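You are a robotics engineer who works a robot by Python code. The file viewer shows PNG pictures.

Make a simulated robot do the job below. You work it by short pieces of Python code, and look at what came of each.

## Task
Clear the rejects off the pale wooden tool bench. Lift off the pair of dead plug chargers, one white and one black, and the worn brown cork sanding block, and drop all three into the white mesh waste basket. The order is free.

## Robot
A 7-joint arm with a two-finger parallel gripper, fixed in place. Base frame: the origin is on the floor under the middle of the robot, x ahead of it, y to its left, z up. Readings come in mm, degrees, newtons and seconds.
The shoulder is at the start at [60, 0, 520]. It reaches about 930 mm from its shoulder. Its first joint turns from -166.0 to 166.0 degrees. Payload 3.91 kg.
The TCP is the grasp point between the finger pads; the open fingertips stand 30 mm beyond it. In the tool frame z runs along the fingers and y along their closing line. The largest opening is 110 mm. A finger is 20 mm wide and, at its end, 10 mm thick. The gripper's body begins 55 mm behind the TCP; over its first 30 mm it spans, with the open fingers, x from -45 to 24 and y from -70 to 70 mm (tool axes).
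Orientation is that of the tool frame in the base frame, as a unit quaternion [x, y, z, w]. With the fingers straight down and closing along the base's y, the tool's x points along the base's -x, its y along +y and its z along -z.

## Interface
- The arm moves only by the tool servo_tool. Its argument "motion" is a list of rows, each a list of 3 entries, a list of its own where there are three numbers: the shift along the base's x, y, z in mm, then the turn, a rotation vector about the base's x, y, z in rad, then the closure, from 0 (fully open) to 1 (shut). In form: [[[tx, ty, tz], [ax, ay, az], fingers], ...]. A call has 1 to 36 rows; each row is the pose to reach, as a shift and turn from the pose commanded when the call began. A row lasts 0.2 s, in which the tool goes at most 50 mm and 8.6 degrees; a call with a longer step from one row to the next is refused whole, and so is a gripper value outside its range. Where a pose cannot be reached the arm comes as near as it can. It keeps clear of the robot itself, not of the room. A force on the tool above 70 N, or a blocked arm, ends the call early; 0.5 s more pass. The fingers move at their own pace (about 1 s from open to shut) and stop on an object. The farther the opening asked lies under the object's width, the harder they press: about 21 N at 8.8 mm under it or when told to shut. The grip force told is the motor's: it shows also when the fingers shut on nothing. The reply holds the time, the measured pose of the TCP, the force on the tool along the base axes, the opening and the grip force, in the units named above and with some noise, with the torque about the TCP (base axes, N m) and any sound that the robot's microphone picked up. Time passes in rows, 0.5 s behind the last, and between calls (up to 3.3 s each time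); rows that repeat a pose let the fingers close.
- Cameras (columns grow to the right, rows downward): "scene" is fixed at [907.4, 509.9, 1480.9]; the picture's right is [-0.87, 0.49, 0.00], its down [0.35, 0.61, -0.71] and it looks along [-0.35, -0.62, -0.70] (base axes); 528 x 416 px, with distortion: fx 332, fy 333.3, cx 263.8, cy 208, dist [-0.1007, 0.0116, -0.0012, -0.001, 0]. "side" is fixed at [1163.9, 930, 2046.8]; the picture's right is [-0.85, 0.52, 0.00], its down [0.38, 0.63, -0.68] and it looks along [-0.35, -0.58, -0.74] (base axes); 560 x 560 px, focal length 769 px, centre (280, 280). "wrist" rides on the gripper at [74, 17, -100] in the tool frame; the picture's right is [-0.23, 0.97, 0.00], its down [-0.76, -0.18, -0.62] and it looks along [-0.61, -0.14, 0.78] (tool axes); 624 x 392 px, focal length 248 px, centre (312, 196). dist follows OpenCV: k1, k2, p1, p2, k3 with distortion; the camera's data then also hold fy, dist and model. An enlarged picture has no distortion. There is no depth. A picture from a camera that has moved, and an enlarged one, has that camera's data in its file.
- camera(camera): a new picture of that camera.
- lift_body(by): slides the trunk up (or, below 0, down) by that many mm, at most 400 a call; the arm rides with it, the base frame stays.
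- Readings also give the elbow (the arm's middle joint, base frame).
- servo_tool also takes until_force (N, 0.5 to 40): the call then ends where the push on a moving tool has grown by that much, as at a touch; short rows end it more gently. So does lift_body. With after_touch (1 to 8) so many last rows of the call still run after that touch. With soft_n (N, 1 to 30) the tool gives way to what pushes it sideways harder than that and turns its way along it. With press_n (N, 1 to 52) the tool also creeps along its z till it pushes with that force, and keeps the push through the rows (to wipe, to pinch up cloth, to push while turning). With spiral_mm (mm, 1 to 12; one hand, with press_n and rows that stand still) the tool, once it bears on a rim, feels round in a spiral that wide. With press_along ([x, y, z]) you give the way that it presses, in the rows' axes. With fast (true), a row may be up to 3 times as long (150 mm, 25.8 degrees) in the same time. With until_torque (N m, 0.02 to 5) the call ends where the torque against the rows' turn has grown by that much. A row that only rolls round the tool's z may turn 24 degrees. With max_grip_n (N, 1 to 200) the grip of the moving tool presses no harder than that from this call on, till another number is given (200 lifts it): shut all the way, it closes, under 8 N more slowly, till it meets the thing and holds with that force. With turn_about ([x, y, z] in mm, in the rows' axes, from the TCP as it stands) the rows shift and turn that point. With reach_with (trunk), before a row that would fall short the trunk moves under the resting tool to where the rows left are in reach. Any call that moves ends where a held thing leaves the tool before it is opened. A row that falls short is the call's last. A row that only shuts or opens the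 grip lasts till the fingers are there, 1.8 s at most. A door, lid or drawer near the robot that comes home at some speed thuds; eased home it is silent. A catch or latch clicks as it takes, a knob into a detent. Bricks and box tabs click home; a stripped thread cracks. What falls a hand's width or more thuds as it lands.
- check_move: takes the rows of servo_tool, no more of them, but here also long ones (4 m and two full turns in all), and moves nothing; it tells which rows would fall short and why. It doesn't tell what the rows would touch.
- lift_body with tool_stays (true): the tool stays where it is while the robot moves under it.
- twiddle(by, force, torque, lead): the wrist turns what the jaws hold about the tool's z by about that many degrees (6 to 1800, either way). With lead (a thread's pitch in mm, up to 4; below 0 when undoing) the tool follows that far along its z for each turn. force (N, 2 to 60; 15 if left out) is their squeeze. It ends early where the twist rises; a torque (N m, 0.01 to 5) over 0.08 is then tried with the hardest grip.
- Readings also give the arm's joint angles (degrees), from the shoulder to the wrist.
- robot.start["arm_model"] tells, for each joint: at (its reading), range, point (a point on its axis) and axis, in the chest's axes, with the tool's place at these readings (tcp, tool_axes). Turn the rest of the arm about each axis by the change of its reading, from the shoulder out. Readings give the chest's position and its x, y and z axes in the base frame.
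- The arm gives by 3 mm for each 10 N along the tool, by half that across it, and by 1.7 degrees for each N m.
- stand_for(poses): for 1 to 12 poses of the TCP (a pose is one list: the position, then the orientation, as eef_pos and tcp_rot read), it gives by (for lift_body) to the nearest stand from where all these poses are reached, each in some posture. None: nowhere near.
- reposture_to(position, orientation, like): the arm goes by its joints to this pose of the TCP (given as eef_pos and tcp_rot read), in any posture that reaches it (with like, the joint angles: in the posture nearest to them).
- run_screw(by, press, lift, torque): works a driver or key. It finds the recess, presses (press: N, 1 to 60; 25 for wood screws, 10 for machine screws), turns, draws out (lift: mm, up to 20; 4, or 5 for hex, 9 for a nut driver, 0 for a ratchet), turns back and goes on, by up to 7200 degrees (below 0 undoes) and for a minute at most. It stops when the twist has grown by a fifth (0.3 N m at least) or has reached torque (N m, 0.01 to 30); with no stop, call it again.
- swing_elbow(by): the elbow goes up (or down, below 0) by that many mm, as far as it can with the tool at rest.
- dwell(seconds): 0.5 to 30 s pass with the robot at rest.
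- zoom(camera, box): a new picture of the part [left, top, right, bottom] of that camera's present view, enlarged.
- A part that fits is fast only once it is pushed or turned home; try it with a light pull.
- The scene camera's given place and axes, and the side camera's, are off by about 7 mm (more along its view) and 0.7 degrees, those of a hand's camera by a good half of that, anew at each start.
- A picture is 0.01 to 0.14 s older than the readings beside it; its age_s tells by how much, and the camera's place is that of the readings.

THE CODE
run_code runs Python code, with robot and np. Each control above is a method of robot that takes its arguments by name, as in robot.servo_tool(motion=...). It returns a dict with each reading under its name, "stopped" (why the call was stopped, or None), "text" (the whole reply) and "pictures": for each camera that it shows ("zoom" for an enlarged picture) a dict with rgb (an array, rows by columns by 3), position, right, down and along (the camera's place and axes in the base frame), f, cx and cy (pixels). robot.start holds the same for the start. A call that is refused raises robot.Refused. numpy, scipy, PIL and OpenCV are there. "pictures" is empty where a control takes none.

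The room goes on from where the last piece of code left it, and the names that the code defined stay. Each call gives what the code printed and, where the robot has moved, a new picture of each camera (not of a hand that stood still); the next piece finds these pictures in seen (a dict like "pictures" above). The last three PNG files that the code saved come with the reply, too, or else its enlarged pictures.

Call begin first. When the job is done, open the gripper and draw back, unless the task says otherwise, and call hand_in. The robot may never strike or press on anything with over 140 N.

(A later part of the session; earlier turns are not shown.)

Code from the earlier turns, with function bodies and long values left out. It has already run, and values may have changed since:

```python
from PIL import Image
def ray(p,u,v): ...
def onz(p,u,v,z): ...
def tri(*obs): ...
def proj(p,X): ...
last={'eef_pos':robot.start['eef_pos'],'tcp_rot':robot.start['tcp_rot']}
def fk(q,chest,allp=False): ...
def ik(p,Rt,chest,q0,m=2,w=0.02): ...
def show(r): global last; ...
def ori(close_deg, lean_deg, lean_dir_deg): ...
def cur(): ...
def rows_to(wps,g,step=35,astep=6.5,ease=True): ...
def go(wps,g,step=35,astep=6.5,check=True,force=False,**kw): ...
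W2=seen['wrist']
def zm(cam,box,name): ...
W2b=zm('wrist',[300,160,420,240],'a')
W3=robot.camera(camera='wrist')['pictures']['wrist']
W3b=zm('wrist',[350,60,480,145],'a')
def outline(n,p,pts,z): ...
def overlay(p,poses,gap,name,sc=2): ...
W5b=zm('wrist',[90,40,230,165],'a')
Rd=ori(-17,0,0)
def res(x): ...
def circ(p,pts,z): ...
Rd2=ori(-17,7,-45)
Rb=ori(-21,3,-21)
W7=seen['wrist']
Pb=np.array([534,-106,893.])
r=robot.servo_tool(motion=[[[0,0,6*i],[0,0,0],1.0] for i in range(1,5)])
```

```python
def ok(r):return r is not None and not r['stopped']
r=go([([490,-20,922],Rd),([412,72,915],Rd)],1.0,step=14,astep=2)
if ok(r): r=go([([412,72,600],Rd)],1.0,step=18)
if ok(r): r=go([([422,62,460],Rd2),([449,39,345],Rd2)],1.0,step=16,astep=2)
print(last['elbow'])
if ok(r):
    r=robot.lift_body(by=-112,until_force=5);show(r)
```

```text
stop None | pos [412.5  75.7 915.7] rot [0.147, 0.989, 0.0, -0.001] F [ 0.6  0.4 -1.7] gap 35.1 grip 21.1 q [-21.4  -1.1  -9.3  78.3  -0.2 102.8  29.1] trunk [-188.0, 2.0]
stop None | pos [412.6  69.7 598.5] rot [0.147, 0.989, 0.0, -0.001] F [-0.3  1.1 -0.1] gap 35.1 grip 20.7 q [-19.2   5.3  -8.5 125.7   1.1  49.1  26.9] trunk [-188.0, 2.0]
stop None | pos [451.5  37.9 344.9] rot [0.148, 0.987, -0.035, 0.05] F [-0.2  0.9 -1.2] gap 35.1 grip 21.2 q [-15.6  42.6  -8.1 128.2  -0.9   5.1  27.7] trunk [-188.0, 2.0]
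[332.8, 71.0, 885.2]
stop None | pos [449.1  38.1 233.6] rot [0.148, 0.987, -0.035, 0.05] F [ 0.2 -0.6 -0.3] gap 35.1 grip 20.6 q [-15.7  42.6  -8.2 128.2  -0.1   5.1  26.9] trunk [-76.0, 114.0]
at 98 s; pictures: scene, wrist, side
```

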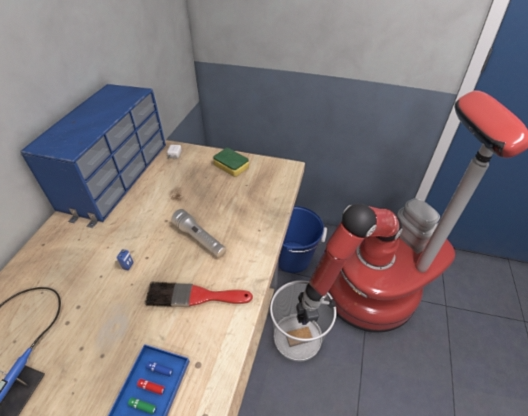

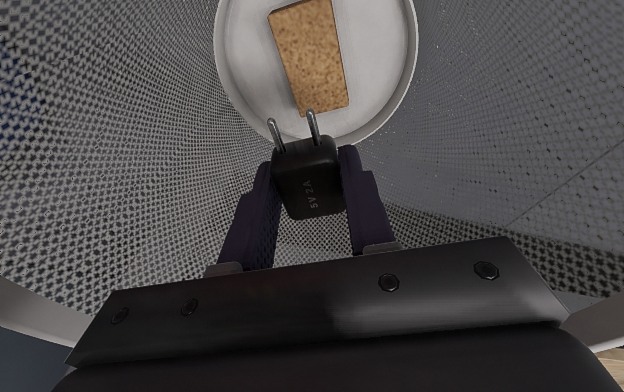

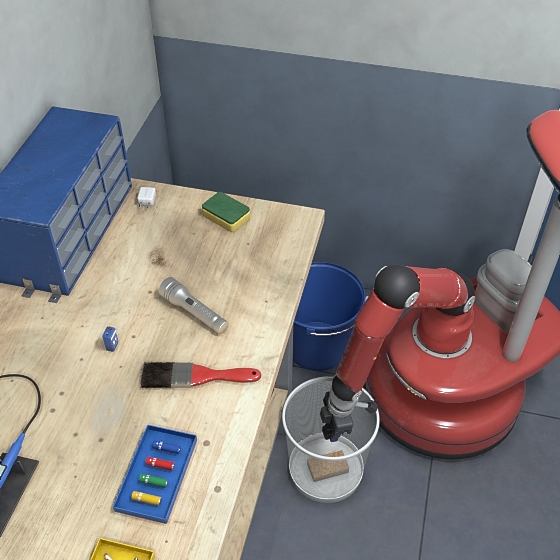

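```python
r=robot.servo_tool(motion=[[[0,0,0],[0,0,0],0.35]]*5);show(r);print(r['text'].splitlines()[-1:])
Image.fromarray(robot.camera(camera='wrist')['pictures']['wrist']['rgb']).save('a.png')
r=robot.lift_body(by=112);show(r)
r=go([([422,62,460],Rd2),([412,72,600],Rd),([412,72,930],Rd)],0.2,step=28,astep=3)
outline('white top',W3b,[(209,173),(355,140),(376,225),(227,263)],888)
outline('white pins',W3b,[(127,233),(138,293)],874)
outline('cabinet base',W3,[(443,75),(210,102)],860)
outline('sponge',W2,[(410,26),(467,42),(420,128),(370,104)],890)
```

```text
stop None | pos [449.7  39.4 233.2] rot [0.148, 0.987, -0.036, 0.049] F [0.2 0.  0. ] gap 70.9 grip 0.0 q [-15.8  42.7  -8.3 128.3  -0.1   5.1  26.9] trunk [-76.0, 114.0]
['heard: thud']
stop None | pos [449.7  38.9 345.3] rot [0.146, 0.987, -0.035, 0.05] F [0.1 0.2 0.3] gap 70.9 grip 0.1 q [-15.6  42.4  -8.  128.3  -2.    5.2  28.9] trunk [-188.0, 2.0]
stop None | pos [412.7  71.8 930.9] rot [0.148, 0.989, 0.0, 0.002] F [-0.4 -0.5  0.1] gap 88.2 grip 0.1 q [-20.3  -0.4  -9.   74.8   0.  105.3  28.4] trunk [-188.0, 2.0]
white top [[739.0, -373.0], [718.0, -401.0], [698.0, -387.0], [717.0, -357.0]] mean [ 718.  -379.7  888. ]
    35.1 -126.6
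    25.5 144.3
    35.0 56.8
    27.5 -35.5
white pins [[750.0, -354.0], [734.0, -343.0]] mean [ 742.2 -348.6  874. ]
    19.3 145.2
    19.3 -34.8
cabinet base [[730.0, -449.0], [988.0, -198.0]] mean [ 858.9 -323.6  860. ]
    360.6 44.2
    360.6 -135.8
sponge [[638.0, -270.0], [580.0, -292.0], [547.0, -201.0], [606.0, -183.0]] mean [ 592.6 -236.6  890. ]
    61.6 -158.7
    96.6 110.3
    61.9 17.0
    92.0 -69.8
at 107 s; pictures: scene, wrist, side, a.png
```

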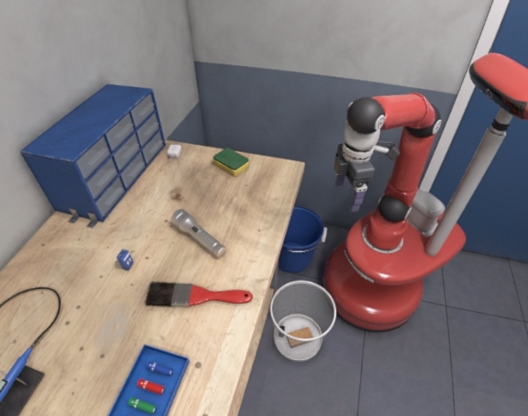

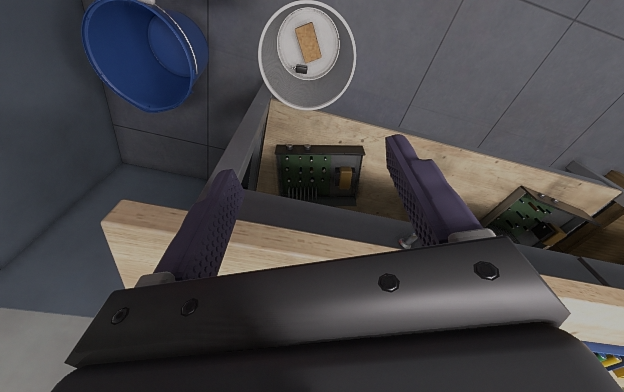

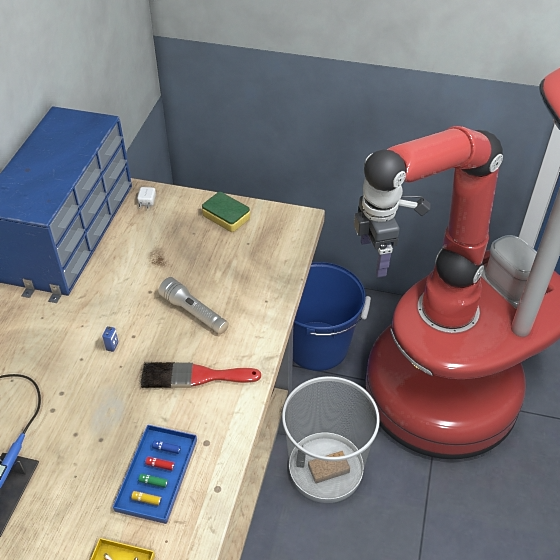

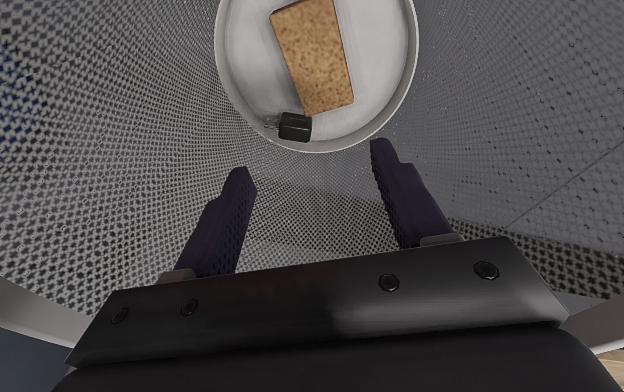

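```python
r=go([([425,85,940],ori(145,2,0))],0.15)
if ok(r): r=go([([470,20,1000],ori(145,22,-15)),([580,-180,1010],ori(144,44,-30)),([650,-310,965],ori(143,52,-37))],0.15,step=25,astep=4)
CH=np.array(last['chest position'])
for lean in (44,46,48,50,52):
    print(lean,ik(np.array([710,-366,890.]),ori(144,lean,-36),CH,np.array(last['joint angles'])))
```

```text
stop None | pos [423.8  85.2 939.7] rot [0.954, -0.301, 0.016, -0.004] F [0.9 0.4 0.3] gap 93.3 grip 0.1 q [ -18.5    1.4   -5.4   71.1   -0.4  105.6 -131.9] trunk [-188.0, 2.0]
stop None | pos [ 649.3 -309.8  963.9] rot [0.852, -0.286, 0.416, 0.14] F [0.1 0.4 0.4] gap 93.3 grip 0.1 q [  11.9   24.4  -23.6   51.     4.    54.4 -172.7] trunk [-188.0, 2.0]
44 (array([  30.5,   50.4,   22.1,   12.8,  -27. ,   73.9, -170. ]), np.float64(2.43293555387931), np.float64(0.3132817729802684))
46 (array([  29.5,   45.1,    7.9,   23.4,  -13.9,   66.3, -170. ]), np.float64(0.05038007666500817), np.float64(0.00821098503920189))
48 (array([  28.4,   41.3,    2.8,   31.5,   -9.8,   59.8, -170. ]), np.float64(0.018832294252723307), np.float64(0.004078423142733109))
50 (array([  27.4,   38.7,   -0.3,   37.2,   -7.8,   54.7, -170. ]), np.float64(0.011149992442468995), np.float64(0.0029818614071900674))
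52 (array([  26.4,   36.7,   -2.7,   41.7,   -6.5,   50.1, -170. ]), np.float64(0.007602144057648174), np.float64(0.002425823510735075))
at 119 s; pictures: scene, wrist, side
```

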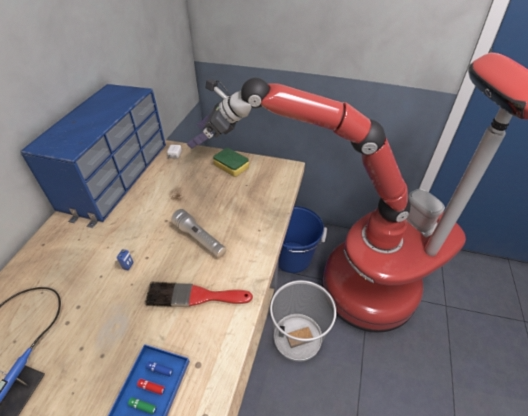

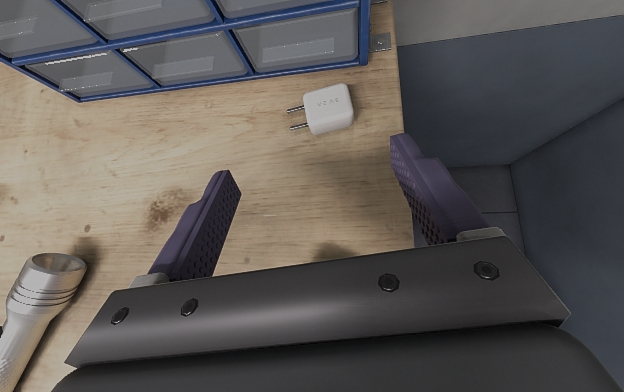

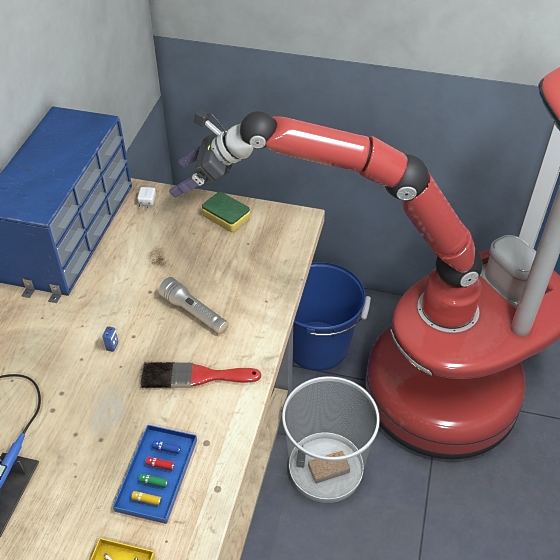

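```python
W8b=zm('wrist',[265,65,385,145],'a')
print(last['text'])
Rw=ori(144,49,-36)
print(robot.check_move(motion=rows_to([([690,-352,915],Rw),([710,-366,891],Rw)],0.15,step=12))['text'])
```

```text
clock: 118.7
eef_pos: [649.3, -309.8, 963.9]
tcp_rot: [0.852, -0.286, 0.416, 0.14]
ft_force: [0.1, 0.4, 0.4]
ft_torque: [0.01, 0.01, 0.01]
finger_gap: 93.3
grasp_force: 0.1
joint angles: [11.9, 24.4, -23.6, 51.0, 4.0, 54.4, -172.7]
elbow: [239.7, -54.3, 960.2]
joints allow a turn about the tool's z of: [360.0, 0.0]
trunk travel left (down, up): [-188.0, 2.0]
chest position: [1.1, 0.2, 631.8]
chest axes: [[1.0, 0.0, -0.0023], [0.0, 1.0, 0.0], [0.0023, 0.0, 1.0]]
every row is in reach
at 119 s; pictures: scene, wrist, side, a.png
```

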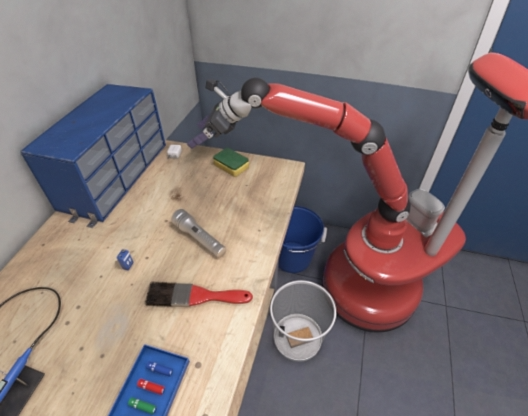

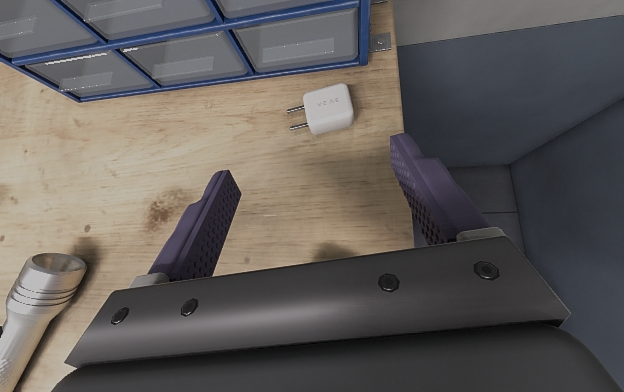

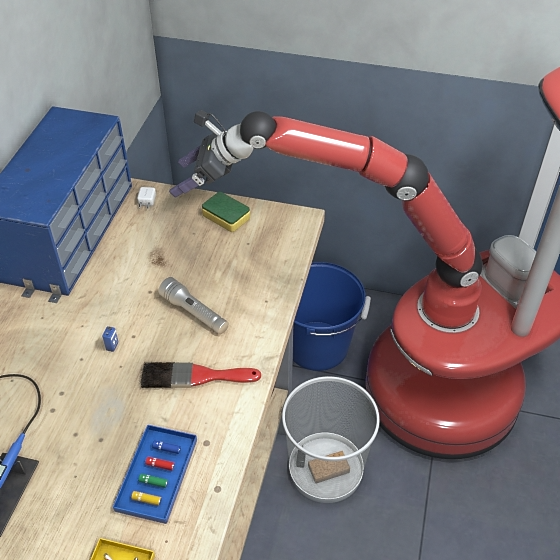

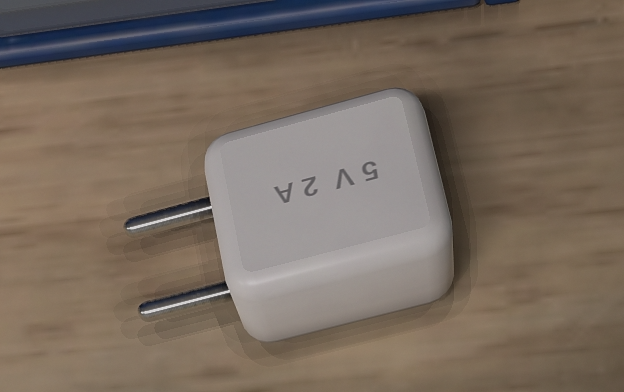

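```python
Pp=outline('pins',W8b,[(124,227),(139,311)],874)
Pt=outline('top',W8b,[(215,143),(402,96),(433,228),(245,272)],888)
print(tri((W8b,124,227),(W3b,127,233)),tri((W8b,139,311),(W3b,138,293)))
print(tri((W8b,325,183),(W3b,293,200)))
a=np.radians(55.5);v=np.array([np.cos(a),np.sin(a),0]);u=np.array([v[1],-v[0],0])
pm=Pp.mean(0);tc=Pt.mean(0)
print('pin tips ahead of body centre',(pm-tc)@v,'side',(pm-tc)@u)
mid=pm-v*((pm-tc)@v+21.5)/2
Rw=ori(144.5,50,-35.5)
Pw=np.array([*(mid-14.5*u)[:2],890.]);print(Pw)
r=go([(Pw-45*Rw[:,2]+[0,0,8],Rw)],0.15,step=12,astep=2)
print(last['elbow'])
W9=robot.camera(camera='wrist')['pictures']['wrist']
overlay(W9,[cur(),(Pw,Rw)],93.3,'o')
```

```text
pins [[751.0, -353.0], [736.0, -343.0]] mean [ 743.7 -347.9  874. ]
    18.9 145.4
    18.9 -34.6
top [[741.0, -373.0], [720.0, -401.0], [698.0, -385.0], [718.0, -358.0]] mean [ 719.1 -379.3  888. ]
    35.1 -126.5
    27.6 144.6
    34.1 53.4
    27.6 -33.3
(array([ 747. , -351.6,  880.2]), [0.3, 0.3]) (array([ 732.2, -341.3,  879.3]), [0.6, 0.6])
(array([ 715.7, -377.6,  892.9]), [0.5, 0.5])
pin tips ahead of body centre 39.857200372323085 side 2.4883269293198933
[ 714.4 -365.   890. ]
stop None | pos [ 689.  -345.5  928.3] rot [0.863, -0.275, 0.404, 0.126] F [0.4 0.1 0.1] gap 93.3 grip 0.1 q [  24.4   34.1   -7.    38.3   -1.3   57.8 -172.8] trunk [-188.0, 2.0]
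[276.8, -103.8, 920.2]
at 120 s; pictures: scene, wrist, side, o.png
```

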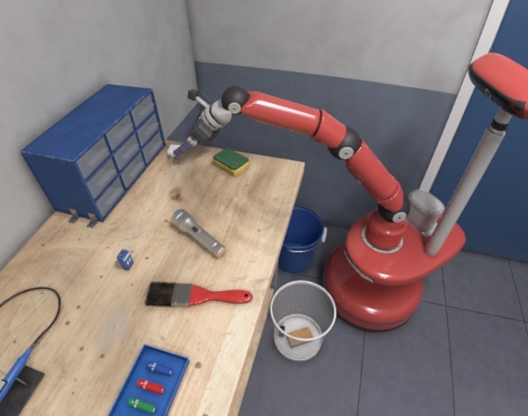

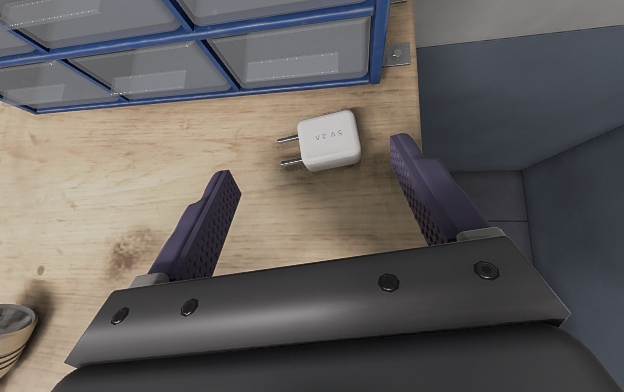

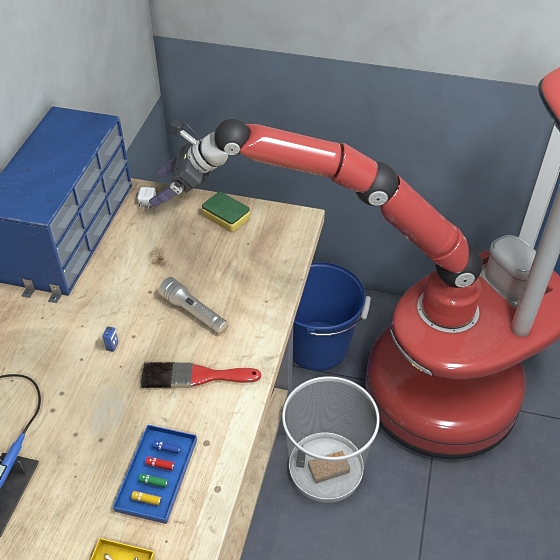

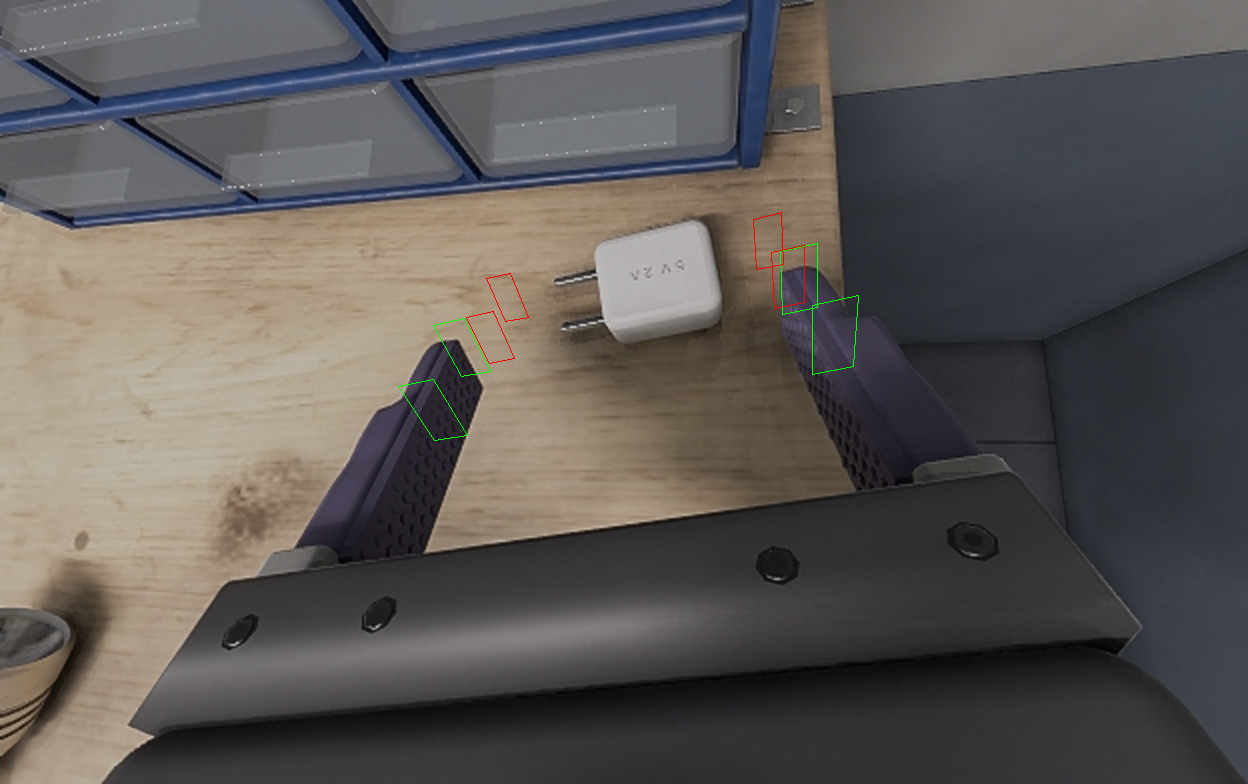

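```python
r=robot.dwell(seconds=0.5);show(r)
r=go([(Pw+[0,0,10]-6*u,Rw),(Pw+[0,0,-1],Rw)],0.15,step=6,astep=2,until_force=3)
r=robot.dwell(seconds=0.5);show(r);print(last['elbow'])
W10=zm('wrist',[200,100,430,245],'a')
zm('side',[110,150,210,250],'b');
```

```text
stop None | pos [ 688.8 -345.2  927.7] rot [0.863, -0.275, 0.404, 0.126] F [ 0.6 -0.4  0.9] gap 93.3 grip 0.1 q [  24.4   34.    -7.    38.6   -1.3   57.6 -172.8] trunk [-188.0, 2.0]
stop None | pos [ 713.  -367.   887.9] rot [0.863, -0.277, 0.402, 0.128] F [ 0.2 -0.1 -0.4] gap 93.3 grip 0.1 q [  25.3   39.2   -6.7   36.4   -1.3   54.9 -172.6] trunk [-188.0, 2.0]
stop None | pos [ 713.1 -367.   887.8] rot [0.863, -0.277, 0.402, 0.128] F [-0.1 -0.2 -0.3] gap 93.3 grip 0.1 q [  25.3   39.2   -6.7   36.4   -1.3   54.9 -172.6] trunk [-188.0, 2.0]
[300.9, -120.1, 900.1]
at 124 s; pictures: scene, wrist, side, a.png, b.png
```

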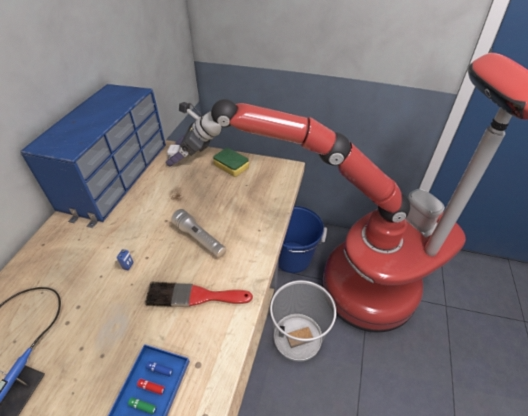

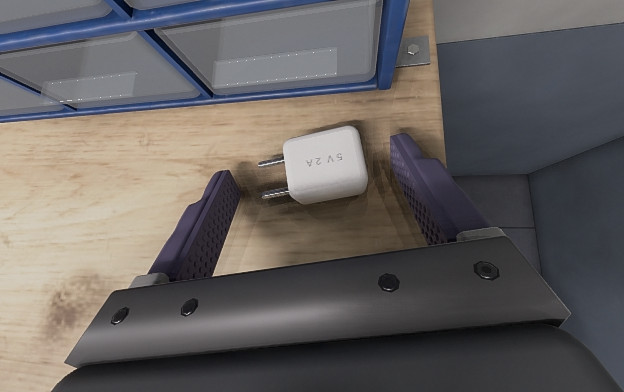

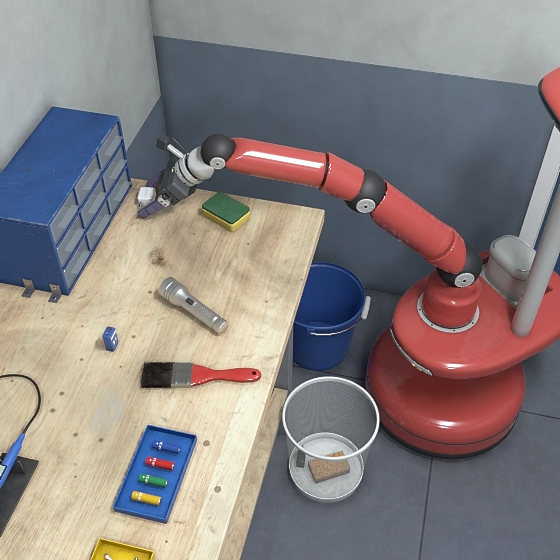

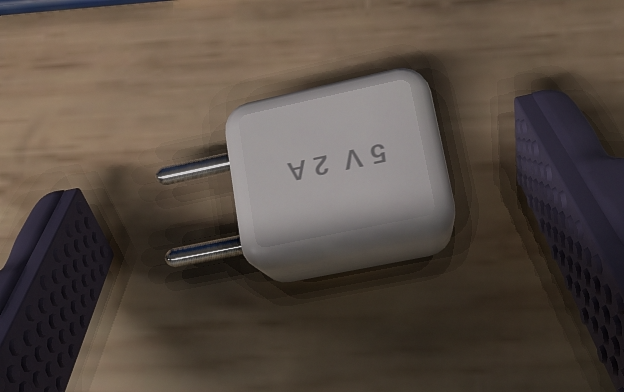

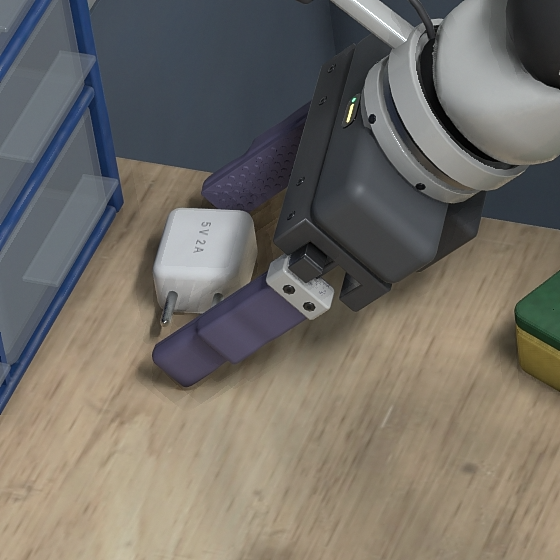

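```python
d=(4*u+[0,0,0.3]).tolist()
r=robot.servo_tool(motion=[[d,[0,0,0],0.15]]*2,until_force=4);show(r)
r=robot.servo_tool(motion=[[[0,0,0],[0,0,0],1-70/110]]*3);show(r)
W11=zm('wrist',[200,100,430,245],'a')
zm('side',[110,150,210,250],'b');
```

```text
stop None | pos [ 717.2 -367.6  888.3] rot [0.863, -0.277, 0.402, 0.128] F [0.6 0.8 0.1] gap 93.3 grip 0.0 q [  25.5   40.5   -6.6   33.7   -1.2   56.2 -172.7] trunk [-188.0, 2.0]
stop None | pos [ 717.5 -367.8  888.3] rot [0.864, -0.277, 0.401, 0.128] F [-0.1  0.5 -0.3] gap 69.9 grip 0.0 q [  25.5   40.7   -6.6   33.3   -1.2   56.4 -172.7] trunk [-188.0, 2.0]
at 126 s; pictures: scene, wrist, side, a.png, b.png
```

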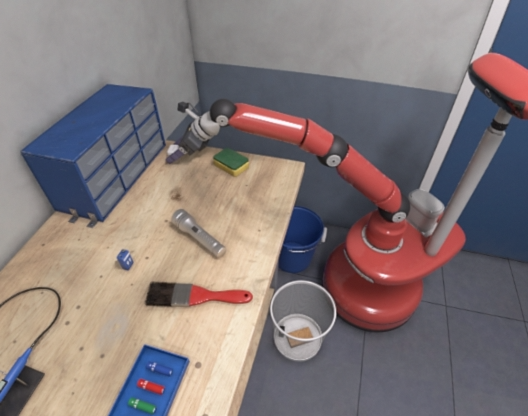

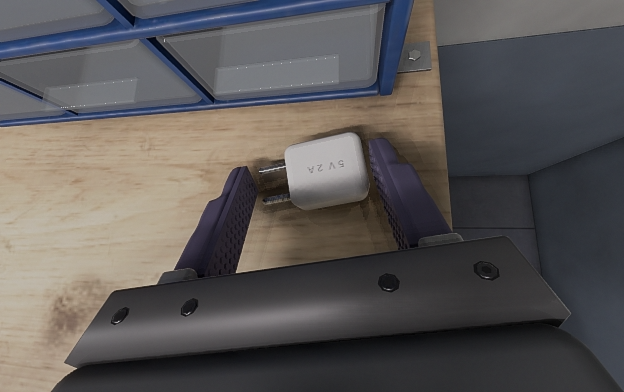

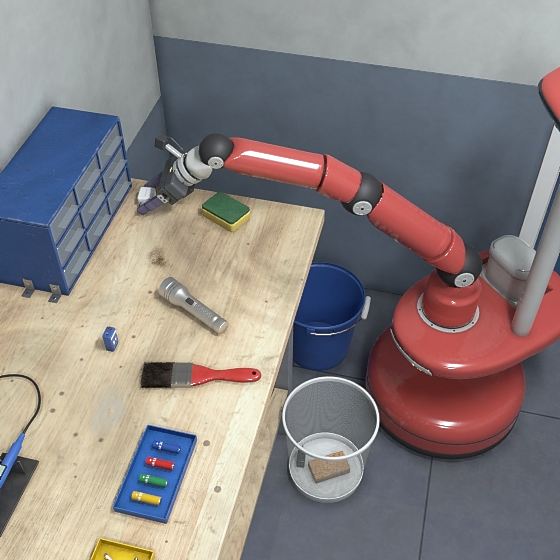

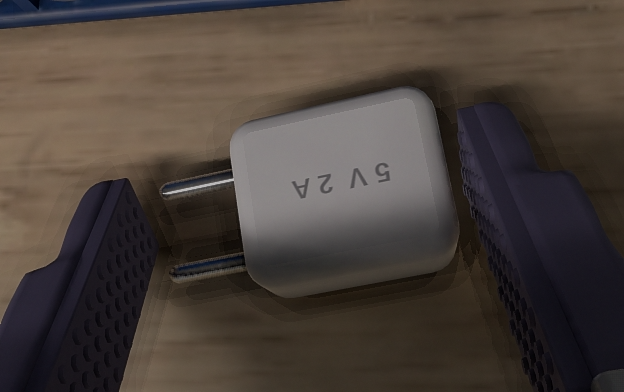

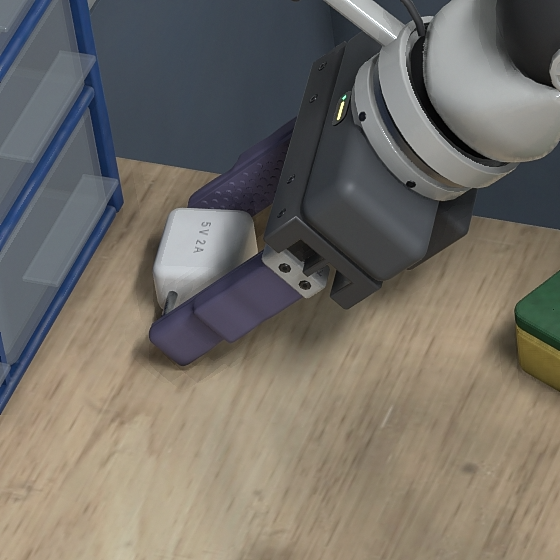

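```python
r=robot.servo_tool(motion=[[[0,0,0],[0,0,0],1-62/110]]*2+[[[0,0,0],[0,0,0],1-56/110]]*2+[[[0,0,0],[0,0,0],1.0]]*3);show(r)
zm('wrist',[200,100,430,245],'a')
if r['finger_gap']>35:
    p,Rt=cur()
    r=go([(p-3*u+[0,0,5],Rt),(p-16*u+[0,0,15],Rt)],1.0,step=5)
    r=robot.dwell(seconds=2);show(r)
    zm('wrist',[200,100,430,245],'b')
    zm('side',[110,150,210,250],'c');
```

```text
stop None | pos [ 717.5 -368.1  888.1] rot [0.863, -0.278, 0.403, 0.129] F [-0.7  0.9  0.4] gap 61.2 grip 20.9 q [  25.5   40.4   -6.6   34.1   -1.2   55.7 -172.7] trunk [-188.0, 2.0]
stop None | pos [ 703.9 -358.   902.5] rot [0.863, -0.278, 0.403, 0.129] F [-0.4  0.5  0.2] gap 61.2 grip 20.0 q [  24.9   36.6   -6.7   38.4   -1.7   55.2 -172.4] trunk [-188.0, 2.0]
stop None | pos [ 704.  -358.1  902.5] rot [0.863, -0.278, 0.403, 0.129] F [-0.8 -0.5 -1.4] gap 61.2 grip 20.7 q [  24.9   36.7   -6.7   38.4   -1.7   55.2 -172.4] trunk [-188.0, 2.0]
at 132 s; pictures: scene, wrist, side, a.png, b.png, c.png
```

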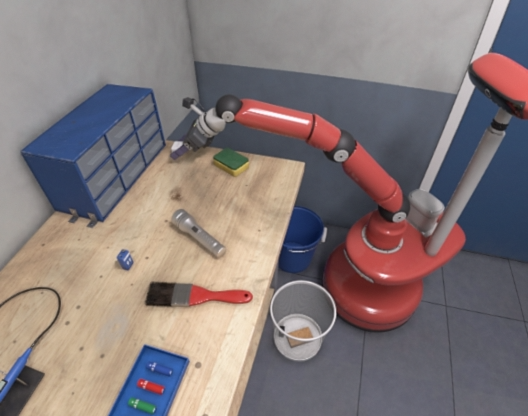

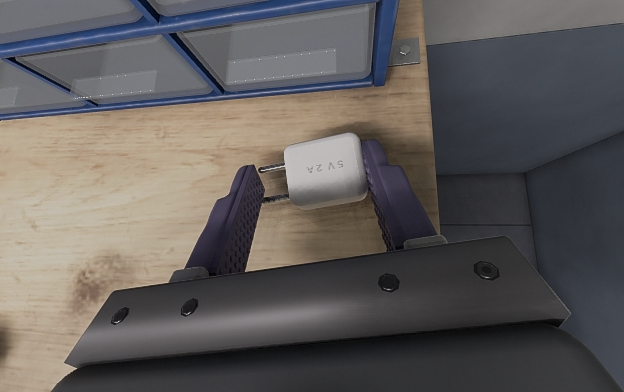

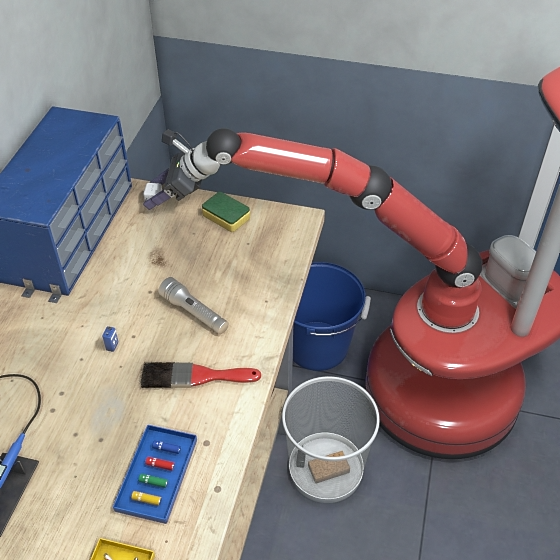

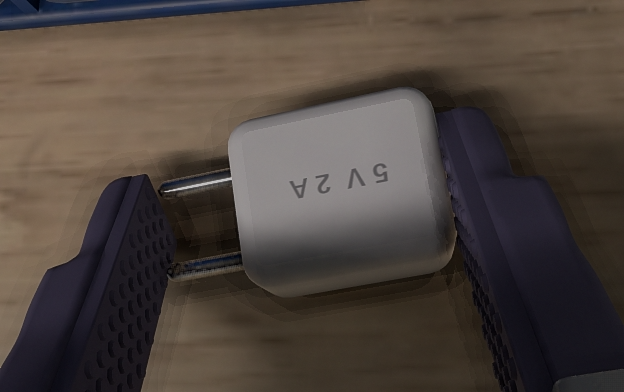

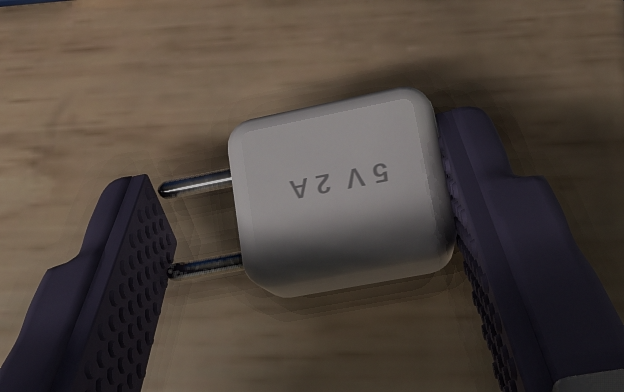

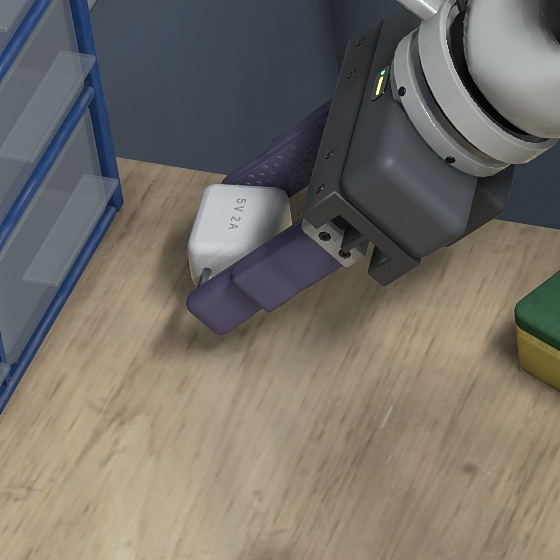

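```python
p,Rt=cur()
r=go([([688,-340,926],Rt),([690,-210,926],Rt),([620,-95,922],Rt),([538,-76,905],Rt)],1.0,step=13)
if ok(r):
    r=robot.dwell(seconds=0.5);show(r)
    zm('wrist',[200,100,430,245],'a')
```

```text
stop None | pos [537.5 -76.8 905. ] rot [0.864, -0.277, 0.4, 0.129] F [ 0.1 -0.1 -0.6] gap 61.2 grip 20.3 q [ -10.9   -5.4   -7.8   96.4  -37.6   52.5 -128.1] trunk [-188.0, 2.0]
stop None | pos [537.3 -77.  906.6] rot [0.864, -0.277, 0.4, 0.129] F [ 0.4  0.1 -0.9] gap 61.2 grip 20.4 q [ -10.9   -5.5   -7.8   96.5  -37.6   52.6 -128.1] trunk [-188.0, 2.0]
at 140 s; pictures: scene, wrist, side, a.png
```

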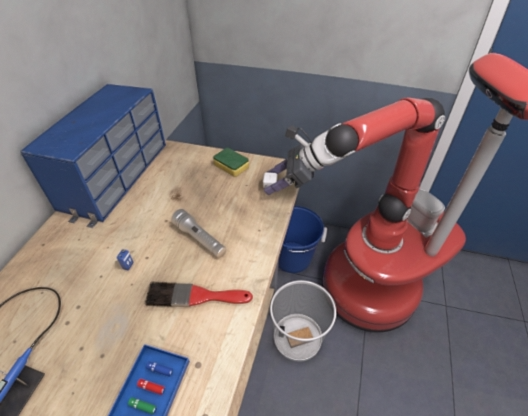

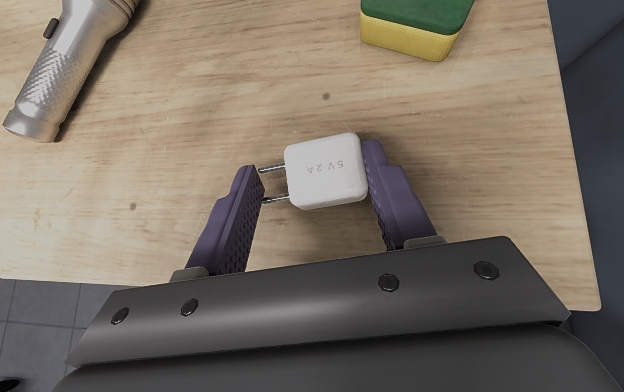

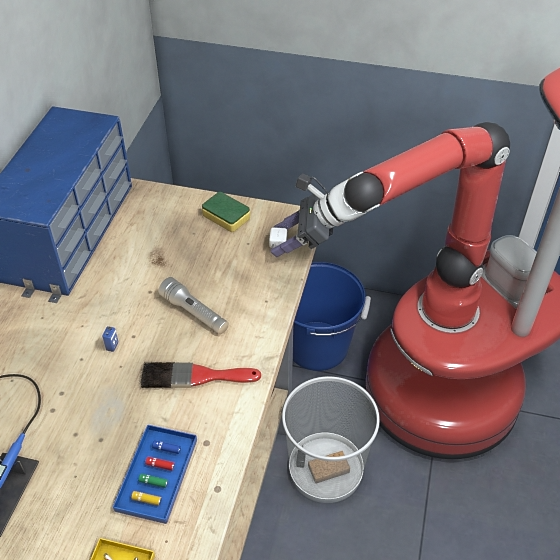

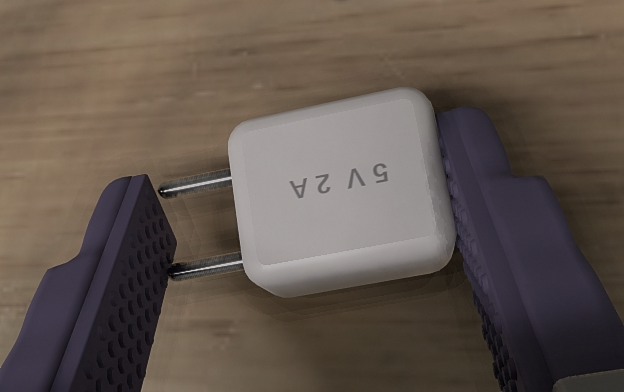

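```python
r=robot.servo_tool(motion=[[[0,0,-z],[0,0,0],1.0] for z in (5,10,13,15,17,18.5)],until_force=2.5);show(r)
r=robot.servo_tool(motion=[[[0,0,0],[0,0,0],0.2]]*4);show(r)
Wd=zm('wrist',[200,100,430,245],'a')
p,Rt=cur()
r=go([(p+[0,0,12]-6*u,Rt),(p+[0,0,65]-30*u,Rt)],0.2,step=12)
cw=p+11*u-9*v;print(cw)
if ok(r): r=go([([cw[0]-12,cw[1]+3,955],ori(144,12,-15)),([cw[0]-10,cw[1]+2,948],ori(55,8,-11))],0.35,step=25,astep=5.5)
```

```text
stop None | pos [538.1 -77.7 889.7] rot [0.864, -0.277, 0.401, 0.129] F [ 0.   0.1 -0.4] gap 61.2 grip 20.6 q [ -10.7   -5.6   -7.7   99.6  -39.1   50.2 -125.7] trunk [-188.0, 2.0]
stop None | pos [537.6 -77.2 890. ] rot [0.864, -0.277, 0.4, 0.129] F [-0.8  0.5 -0.9] gap 88.6 grip 0.2 q [ -10.7   -5.6   -7.6   99.5  -39.2   50.4 -125.7] trunk [-188.0, 2.0]
stop None | pos [512.8 -59.1 953. ] rot [0.864, -0.277, 0.4, 0.129] F [0.  0.4 0.7] gap 88.6 grip 0.1 q [ -12.3   -7.8   -5.8   90.9  -36.6   60.9 -130.5] trunk [-188.0, 2.0]
[541.6 -90.8 890. ]
stop None | pos [530.8 -89.4 948.5] rot [-0.461, 0.885, -0.047, 0.052] F [0.4 0.8 1. ] gap 71.3 grip 0.0 q [ -7.1  18.8 -30.2  49.1  10.9 106.1 -72.4] trunk [-188.0, 2.0]
at 151 s; pictures: scene, wrist, side, a.png
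```

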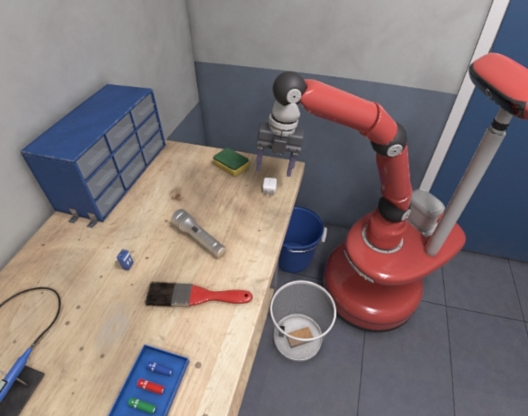

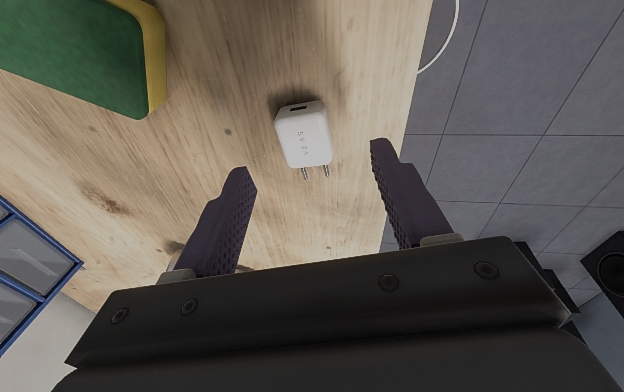

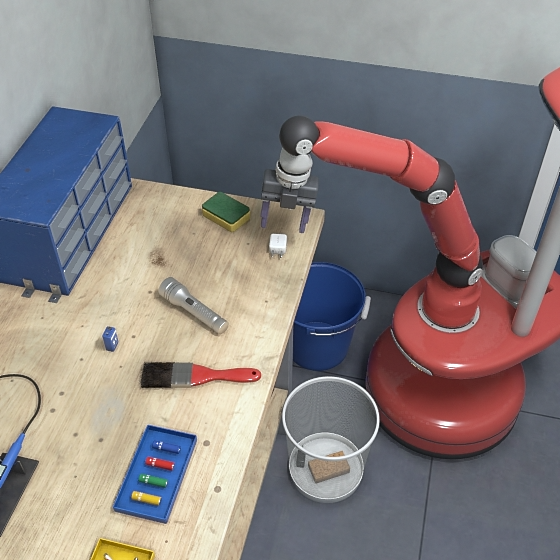

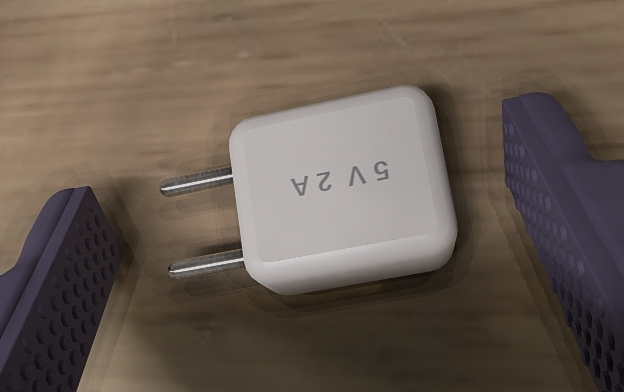

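```python
W12=seen['wrist']
Pt=outline('top',Wd,[(240,130),(410,97),(440,228),(257,262)],888)
print(onz(W12,304,143,888),tri((W12,302,143),(Wd,340,180)))
Pg=np.array([*(Pt.mean(0)[:2]),893.]);Pg[:2]+=1.5*v[:2];print(Pg)
Rg=ori(55,0,0)
r=go([(Pg+[-2,0,35],ori(55,4,-11)),(Pg+[0,0,18],ori(55,1,-11)),(Pg,Rg)],0.35,step=8,astep=2,until_force=4)
```

```text
top [[562.0, -83.0], [542.0, -110.0], [520.0, -95.0], [540.0, -67.0]] mean [541.1 -89.  888. ]
    33.6 -126.6
    26.2 146.1
    34.6 54.6
    26.9 -36.0
[545.5 -93.  888. ] (array([544.3, -91.8, 885.5]), [3.7, 3.7])
[542.  -87.8 893. ]
stop None | pos [541.3 -88.9 892.7] rot [-0.463, 0.886, 0.001, 0.002] F [ 0.5  0.6 -0.1] gap 71.3 grip 0.1 q [ -6.7  21.6 -29.1  54.6  11.  105.9 -72.7] trunk [-188.0, 2.0]
at 153 s; pictures: scene, wrist, side
```

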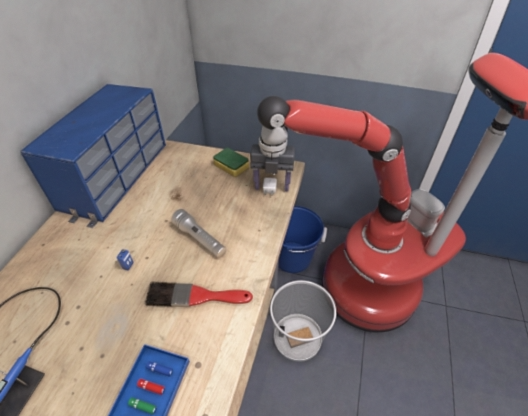

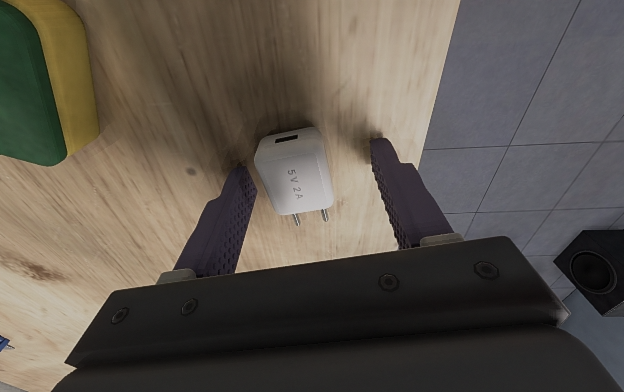

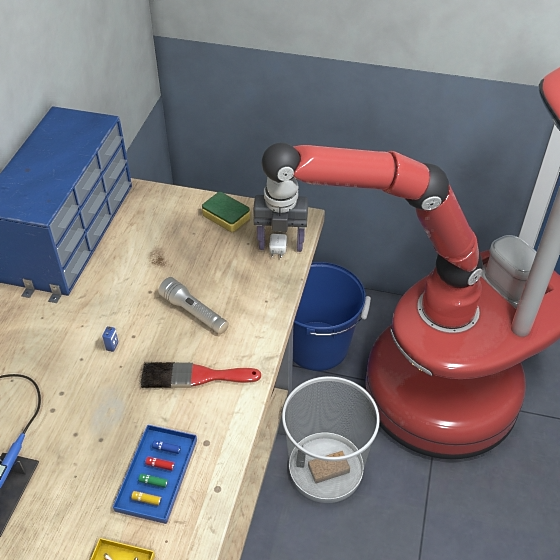

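```python
d=(6*u-2.5*v).tolist()
r=robot.servo_tool(motion=[[d,[0,0,0],0.35]]*2,until_force=4);show(r)
r=robot.servo_tool(motion=[[[0,0,0],[0,0,0],1.0]]*4);show(r)
p,Rt=cur()
r=go([(p+[0,0,8],Rt),(p+[-10,8,24],Rt)],1.0,step=6)
zm('side',[230,190,330,290],'b');
```

```text
stop None | pos [545.8 -93.4 892.6] rot [-0.463, 0.886, 0.001, 0.002] F [0.6 0.  0.2] gap 71.3 grip 0.0 q [ -5.6  22.7 -29.   53.1  11.5 106.4 -73.3] trunk [-188.0, 2.0]
stop None | pos [545.  -92.8 892. ] rot [-0.462, 0.887, 0.001, 0.0] F [1.3 0.6 1.1] gap 35.0 grip 20.8 q [ -5.7  22.7 -29.   53.2  11.3 106.4 -73.2] trunk [-188.0, 2.0]
stop None | pos [537.2 -85.6 917. ] rot [-0.462, 0.887, 0.001, 0.0] F [ 0.2 -0.7 -1. ] gap 35.0 grip 20.5 q [ -5.4  22.8 -28.6  48.4  11.5 111.  -72.2] trunk [-188.0, 2.0]
at 158 s; pictures: scene, wrist, side, b.png
```

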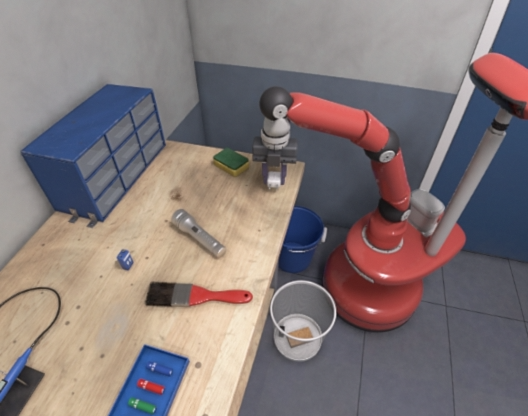

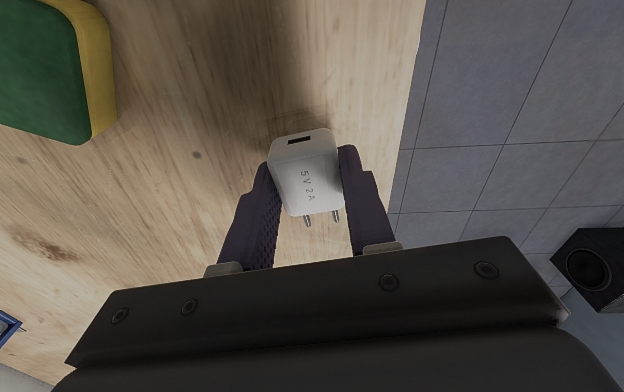

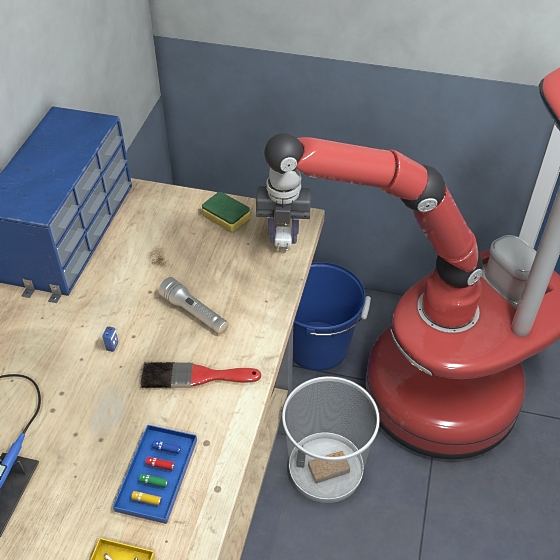

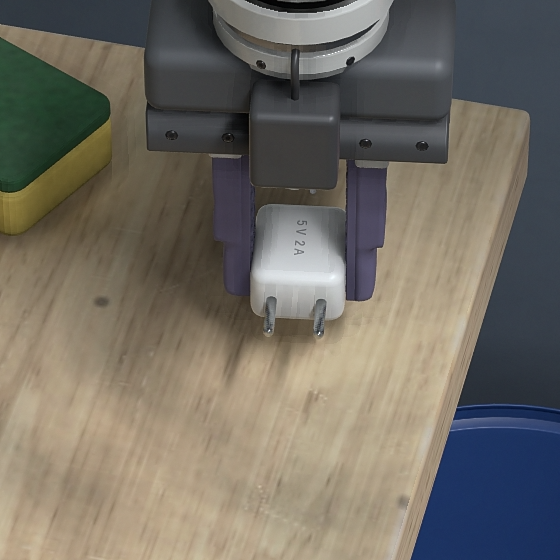

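```python
r=go([([490,-20,920],ori(20,0,0)),([412,72,915],Rd)],1.0,step=14,astep=4)
if ok(r): r=go([([412,72,600],Rd)],1.0,step=18)
print(last['elbow'])
if ok(r): r=go([([422,62,460],Rd2),([449,39,345],Rd2)],1.0,step=16,astep=2)
print(last['elbow'])
if ok(r):
    r=robot.lift_body(by=-112,until_force=5);show(r)
```

```text
stop None | pos [410.   71.3 914.5] rot [0.147, 0.989, 0.0, 0.002] F [0.4 0.1 0.5] gap 35.0 grip 21.7 q [-35.5  -1.9 -23.1  79.2  -0.8 102.3  29.2] trunk [-188.0, 2.0]
stop None | pos [410.4  73.6 602.2] rot [0.151, 0.989, 0.0, 0.001] F [-0.2  0.1  0.1] gap 35.0 grip 21.4 q [-38.9   5.6 -28.5 125.6   3.4  49.4  25.7] trunk [-188.0, 2.0]
[124.5, 31.3, 1000.3]
stop None | pos [451.7  37.7 344.1] rot [0.144, 0.988, -0.035, 0.047] F [ 0.1 -1.  -0.4] gap 35.0 grip 21.1 q [-17.5  43.2 -10.2 127.6  15.3   5.9  11.7] trunk [-188.0, 2.0]
[331.5, 81.5, 879.3]
stop None | pos [452.6  38.6 232.4] rot [0.144, 0.988, -0.035, 0.047] F [-0.1  0.5 -0.6] gap 35.0 grip 20.9 q [-17.9  43.6 -10.7 127.5  19.3   5.8   7.9] trunk [-76.0, 114.0]
at 177 s; pictures: scene, wrist, side
```

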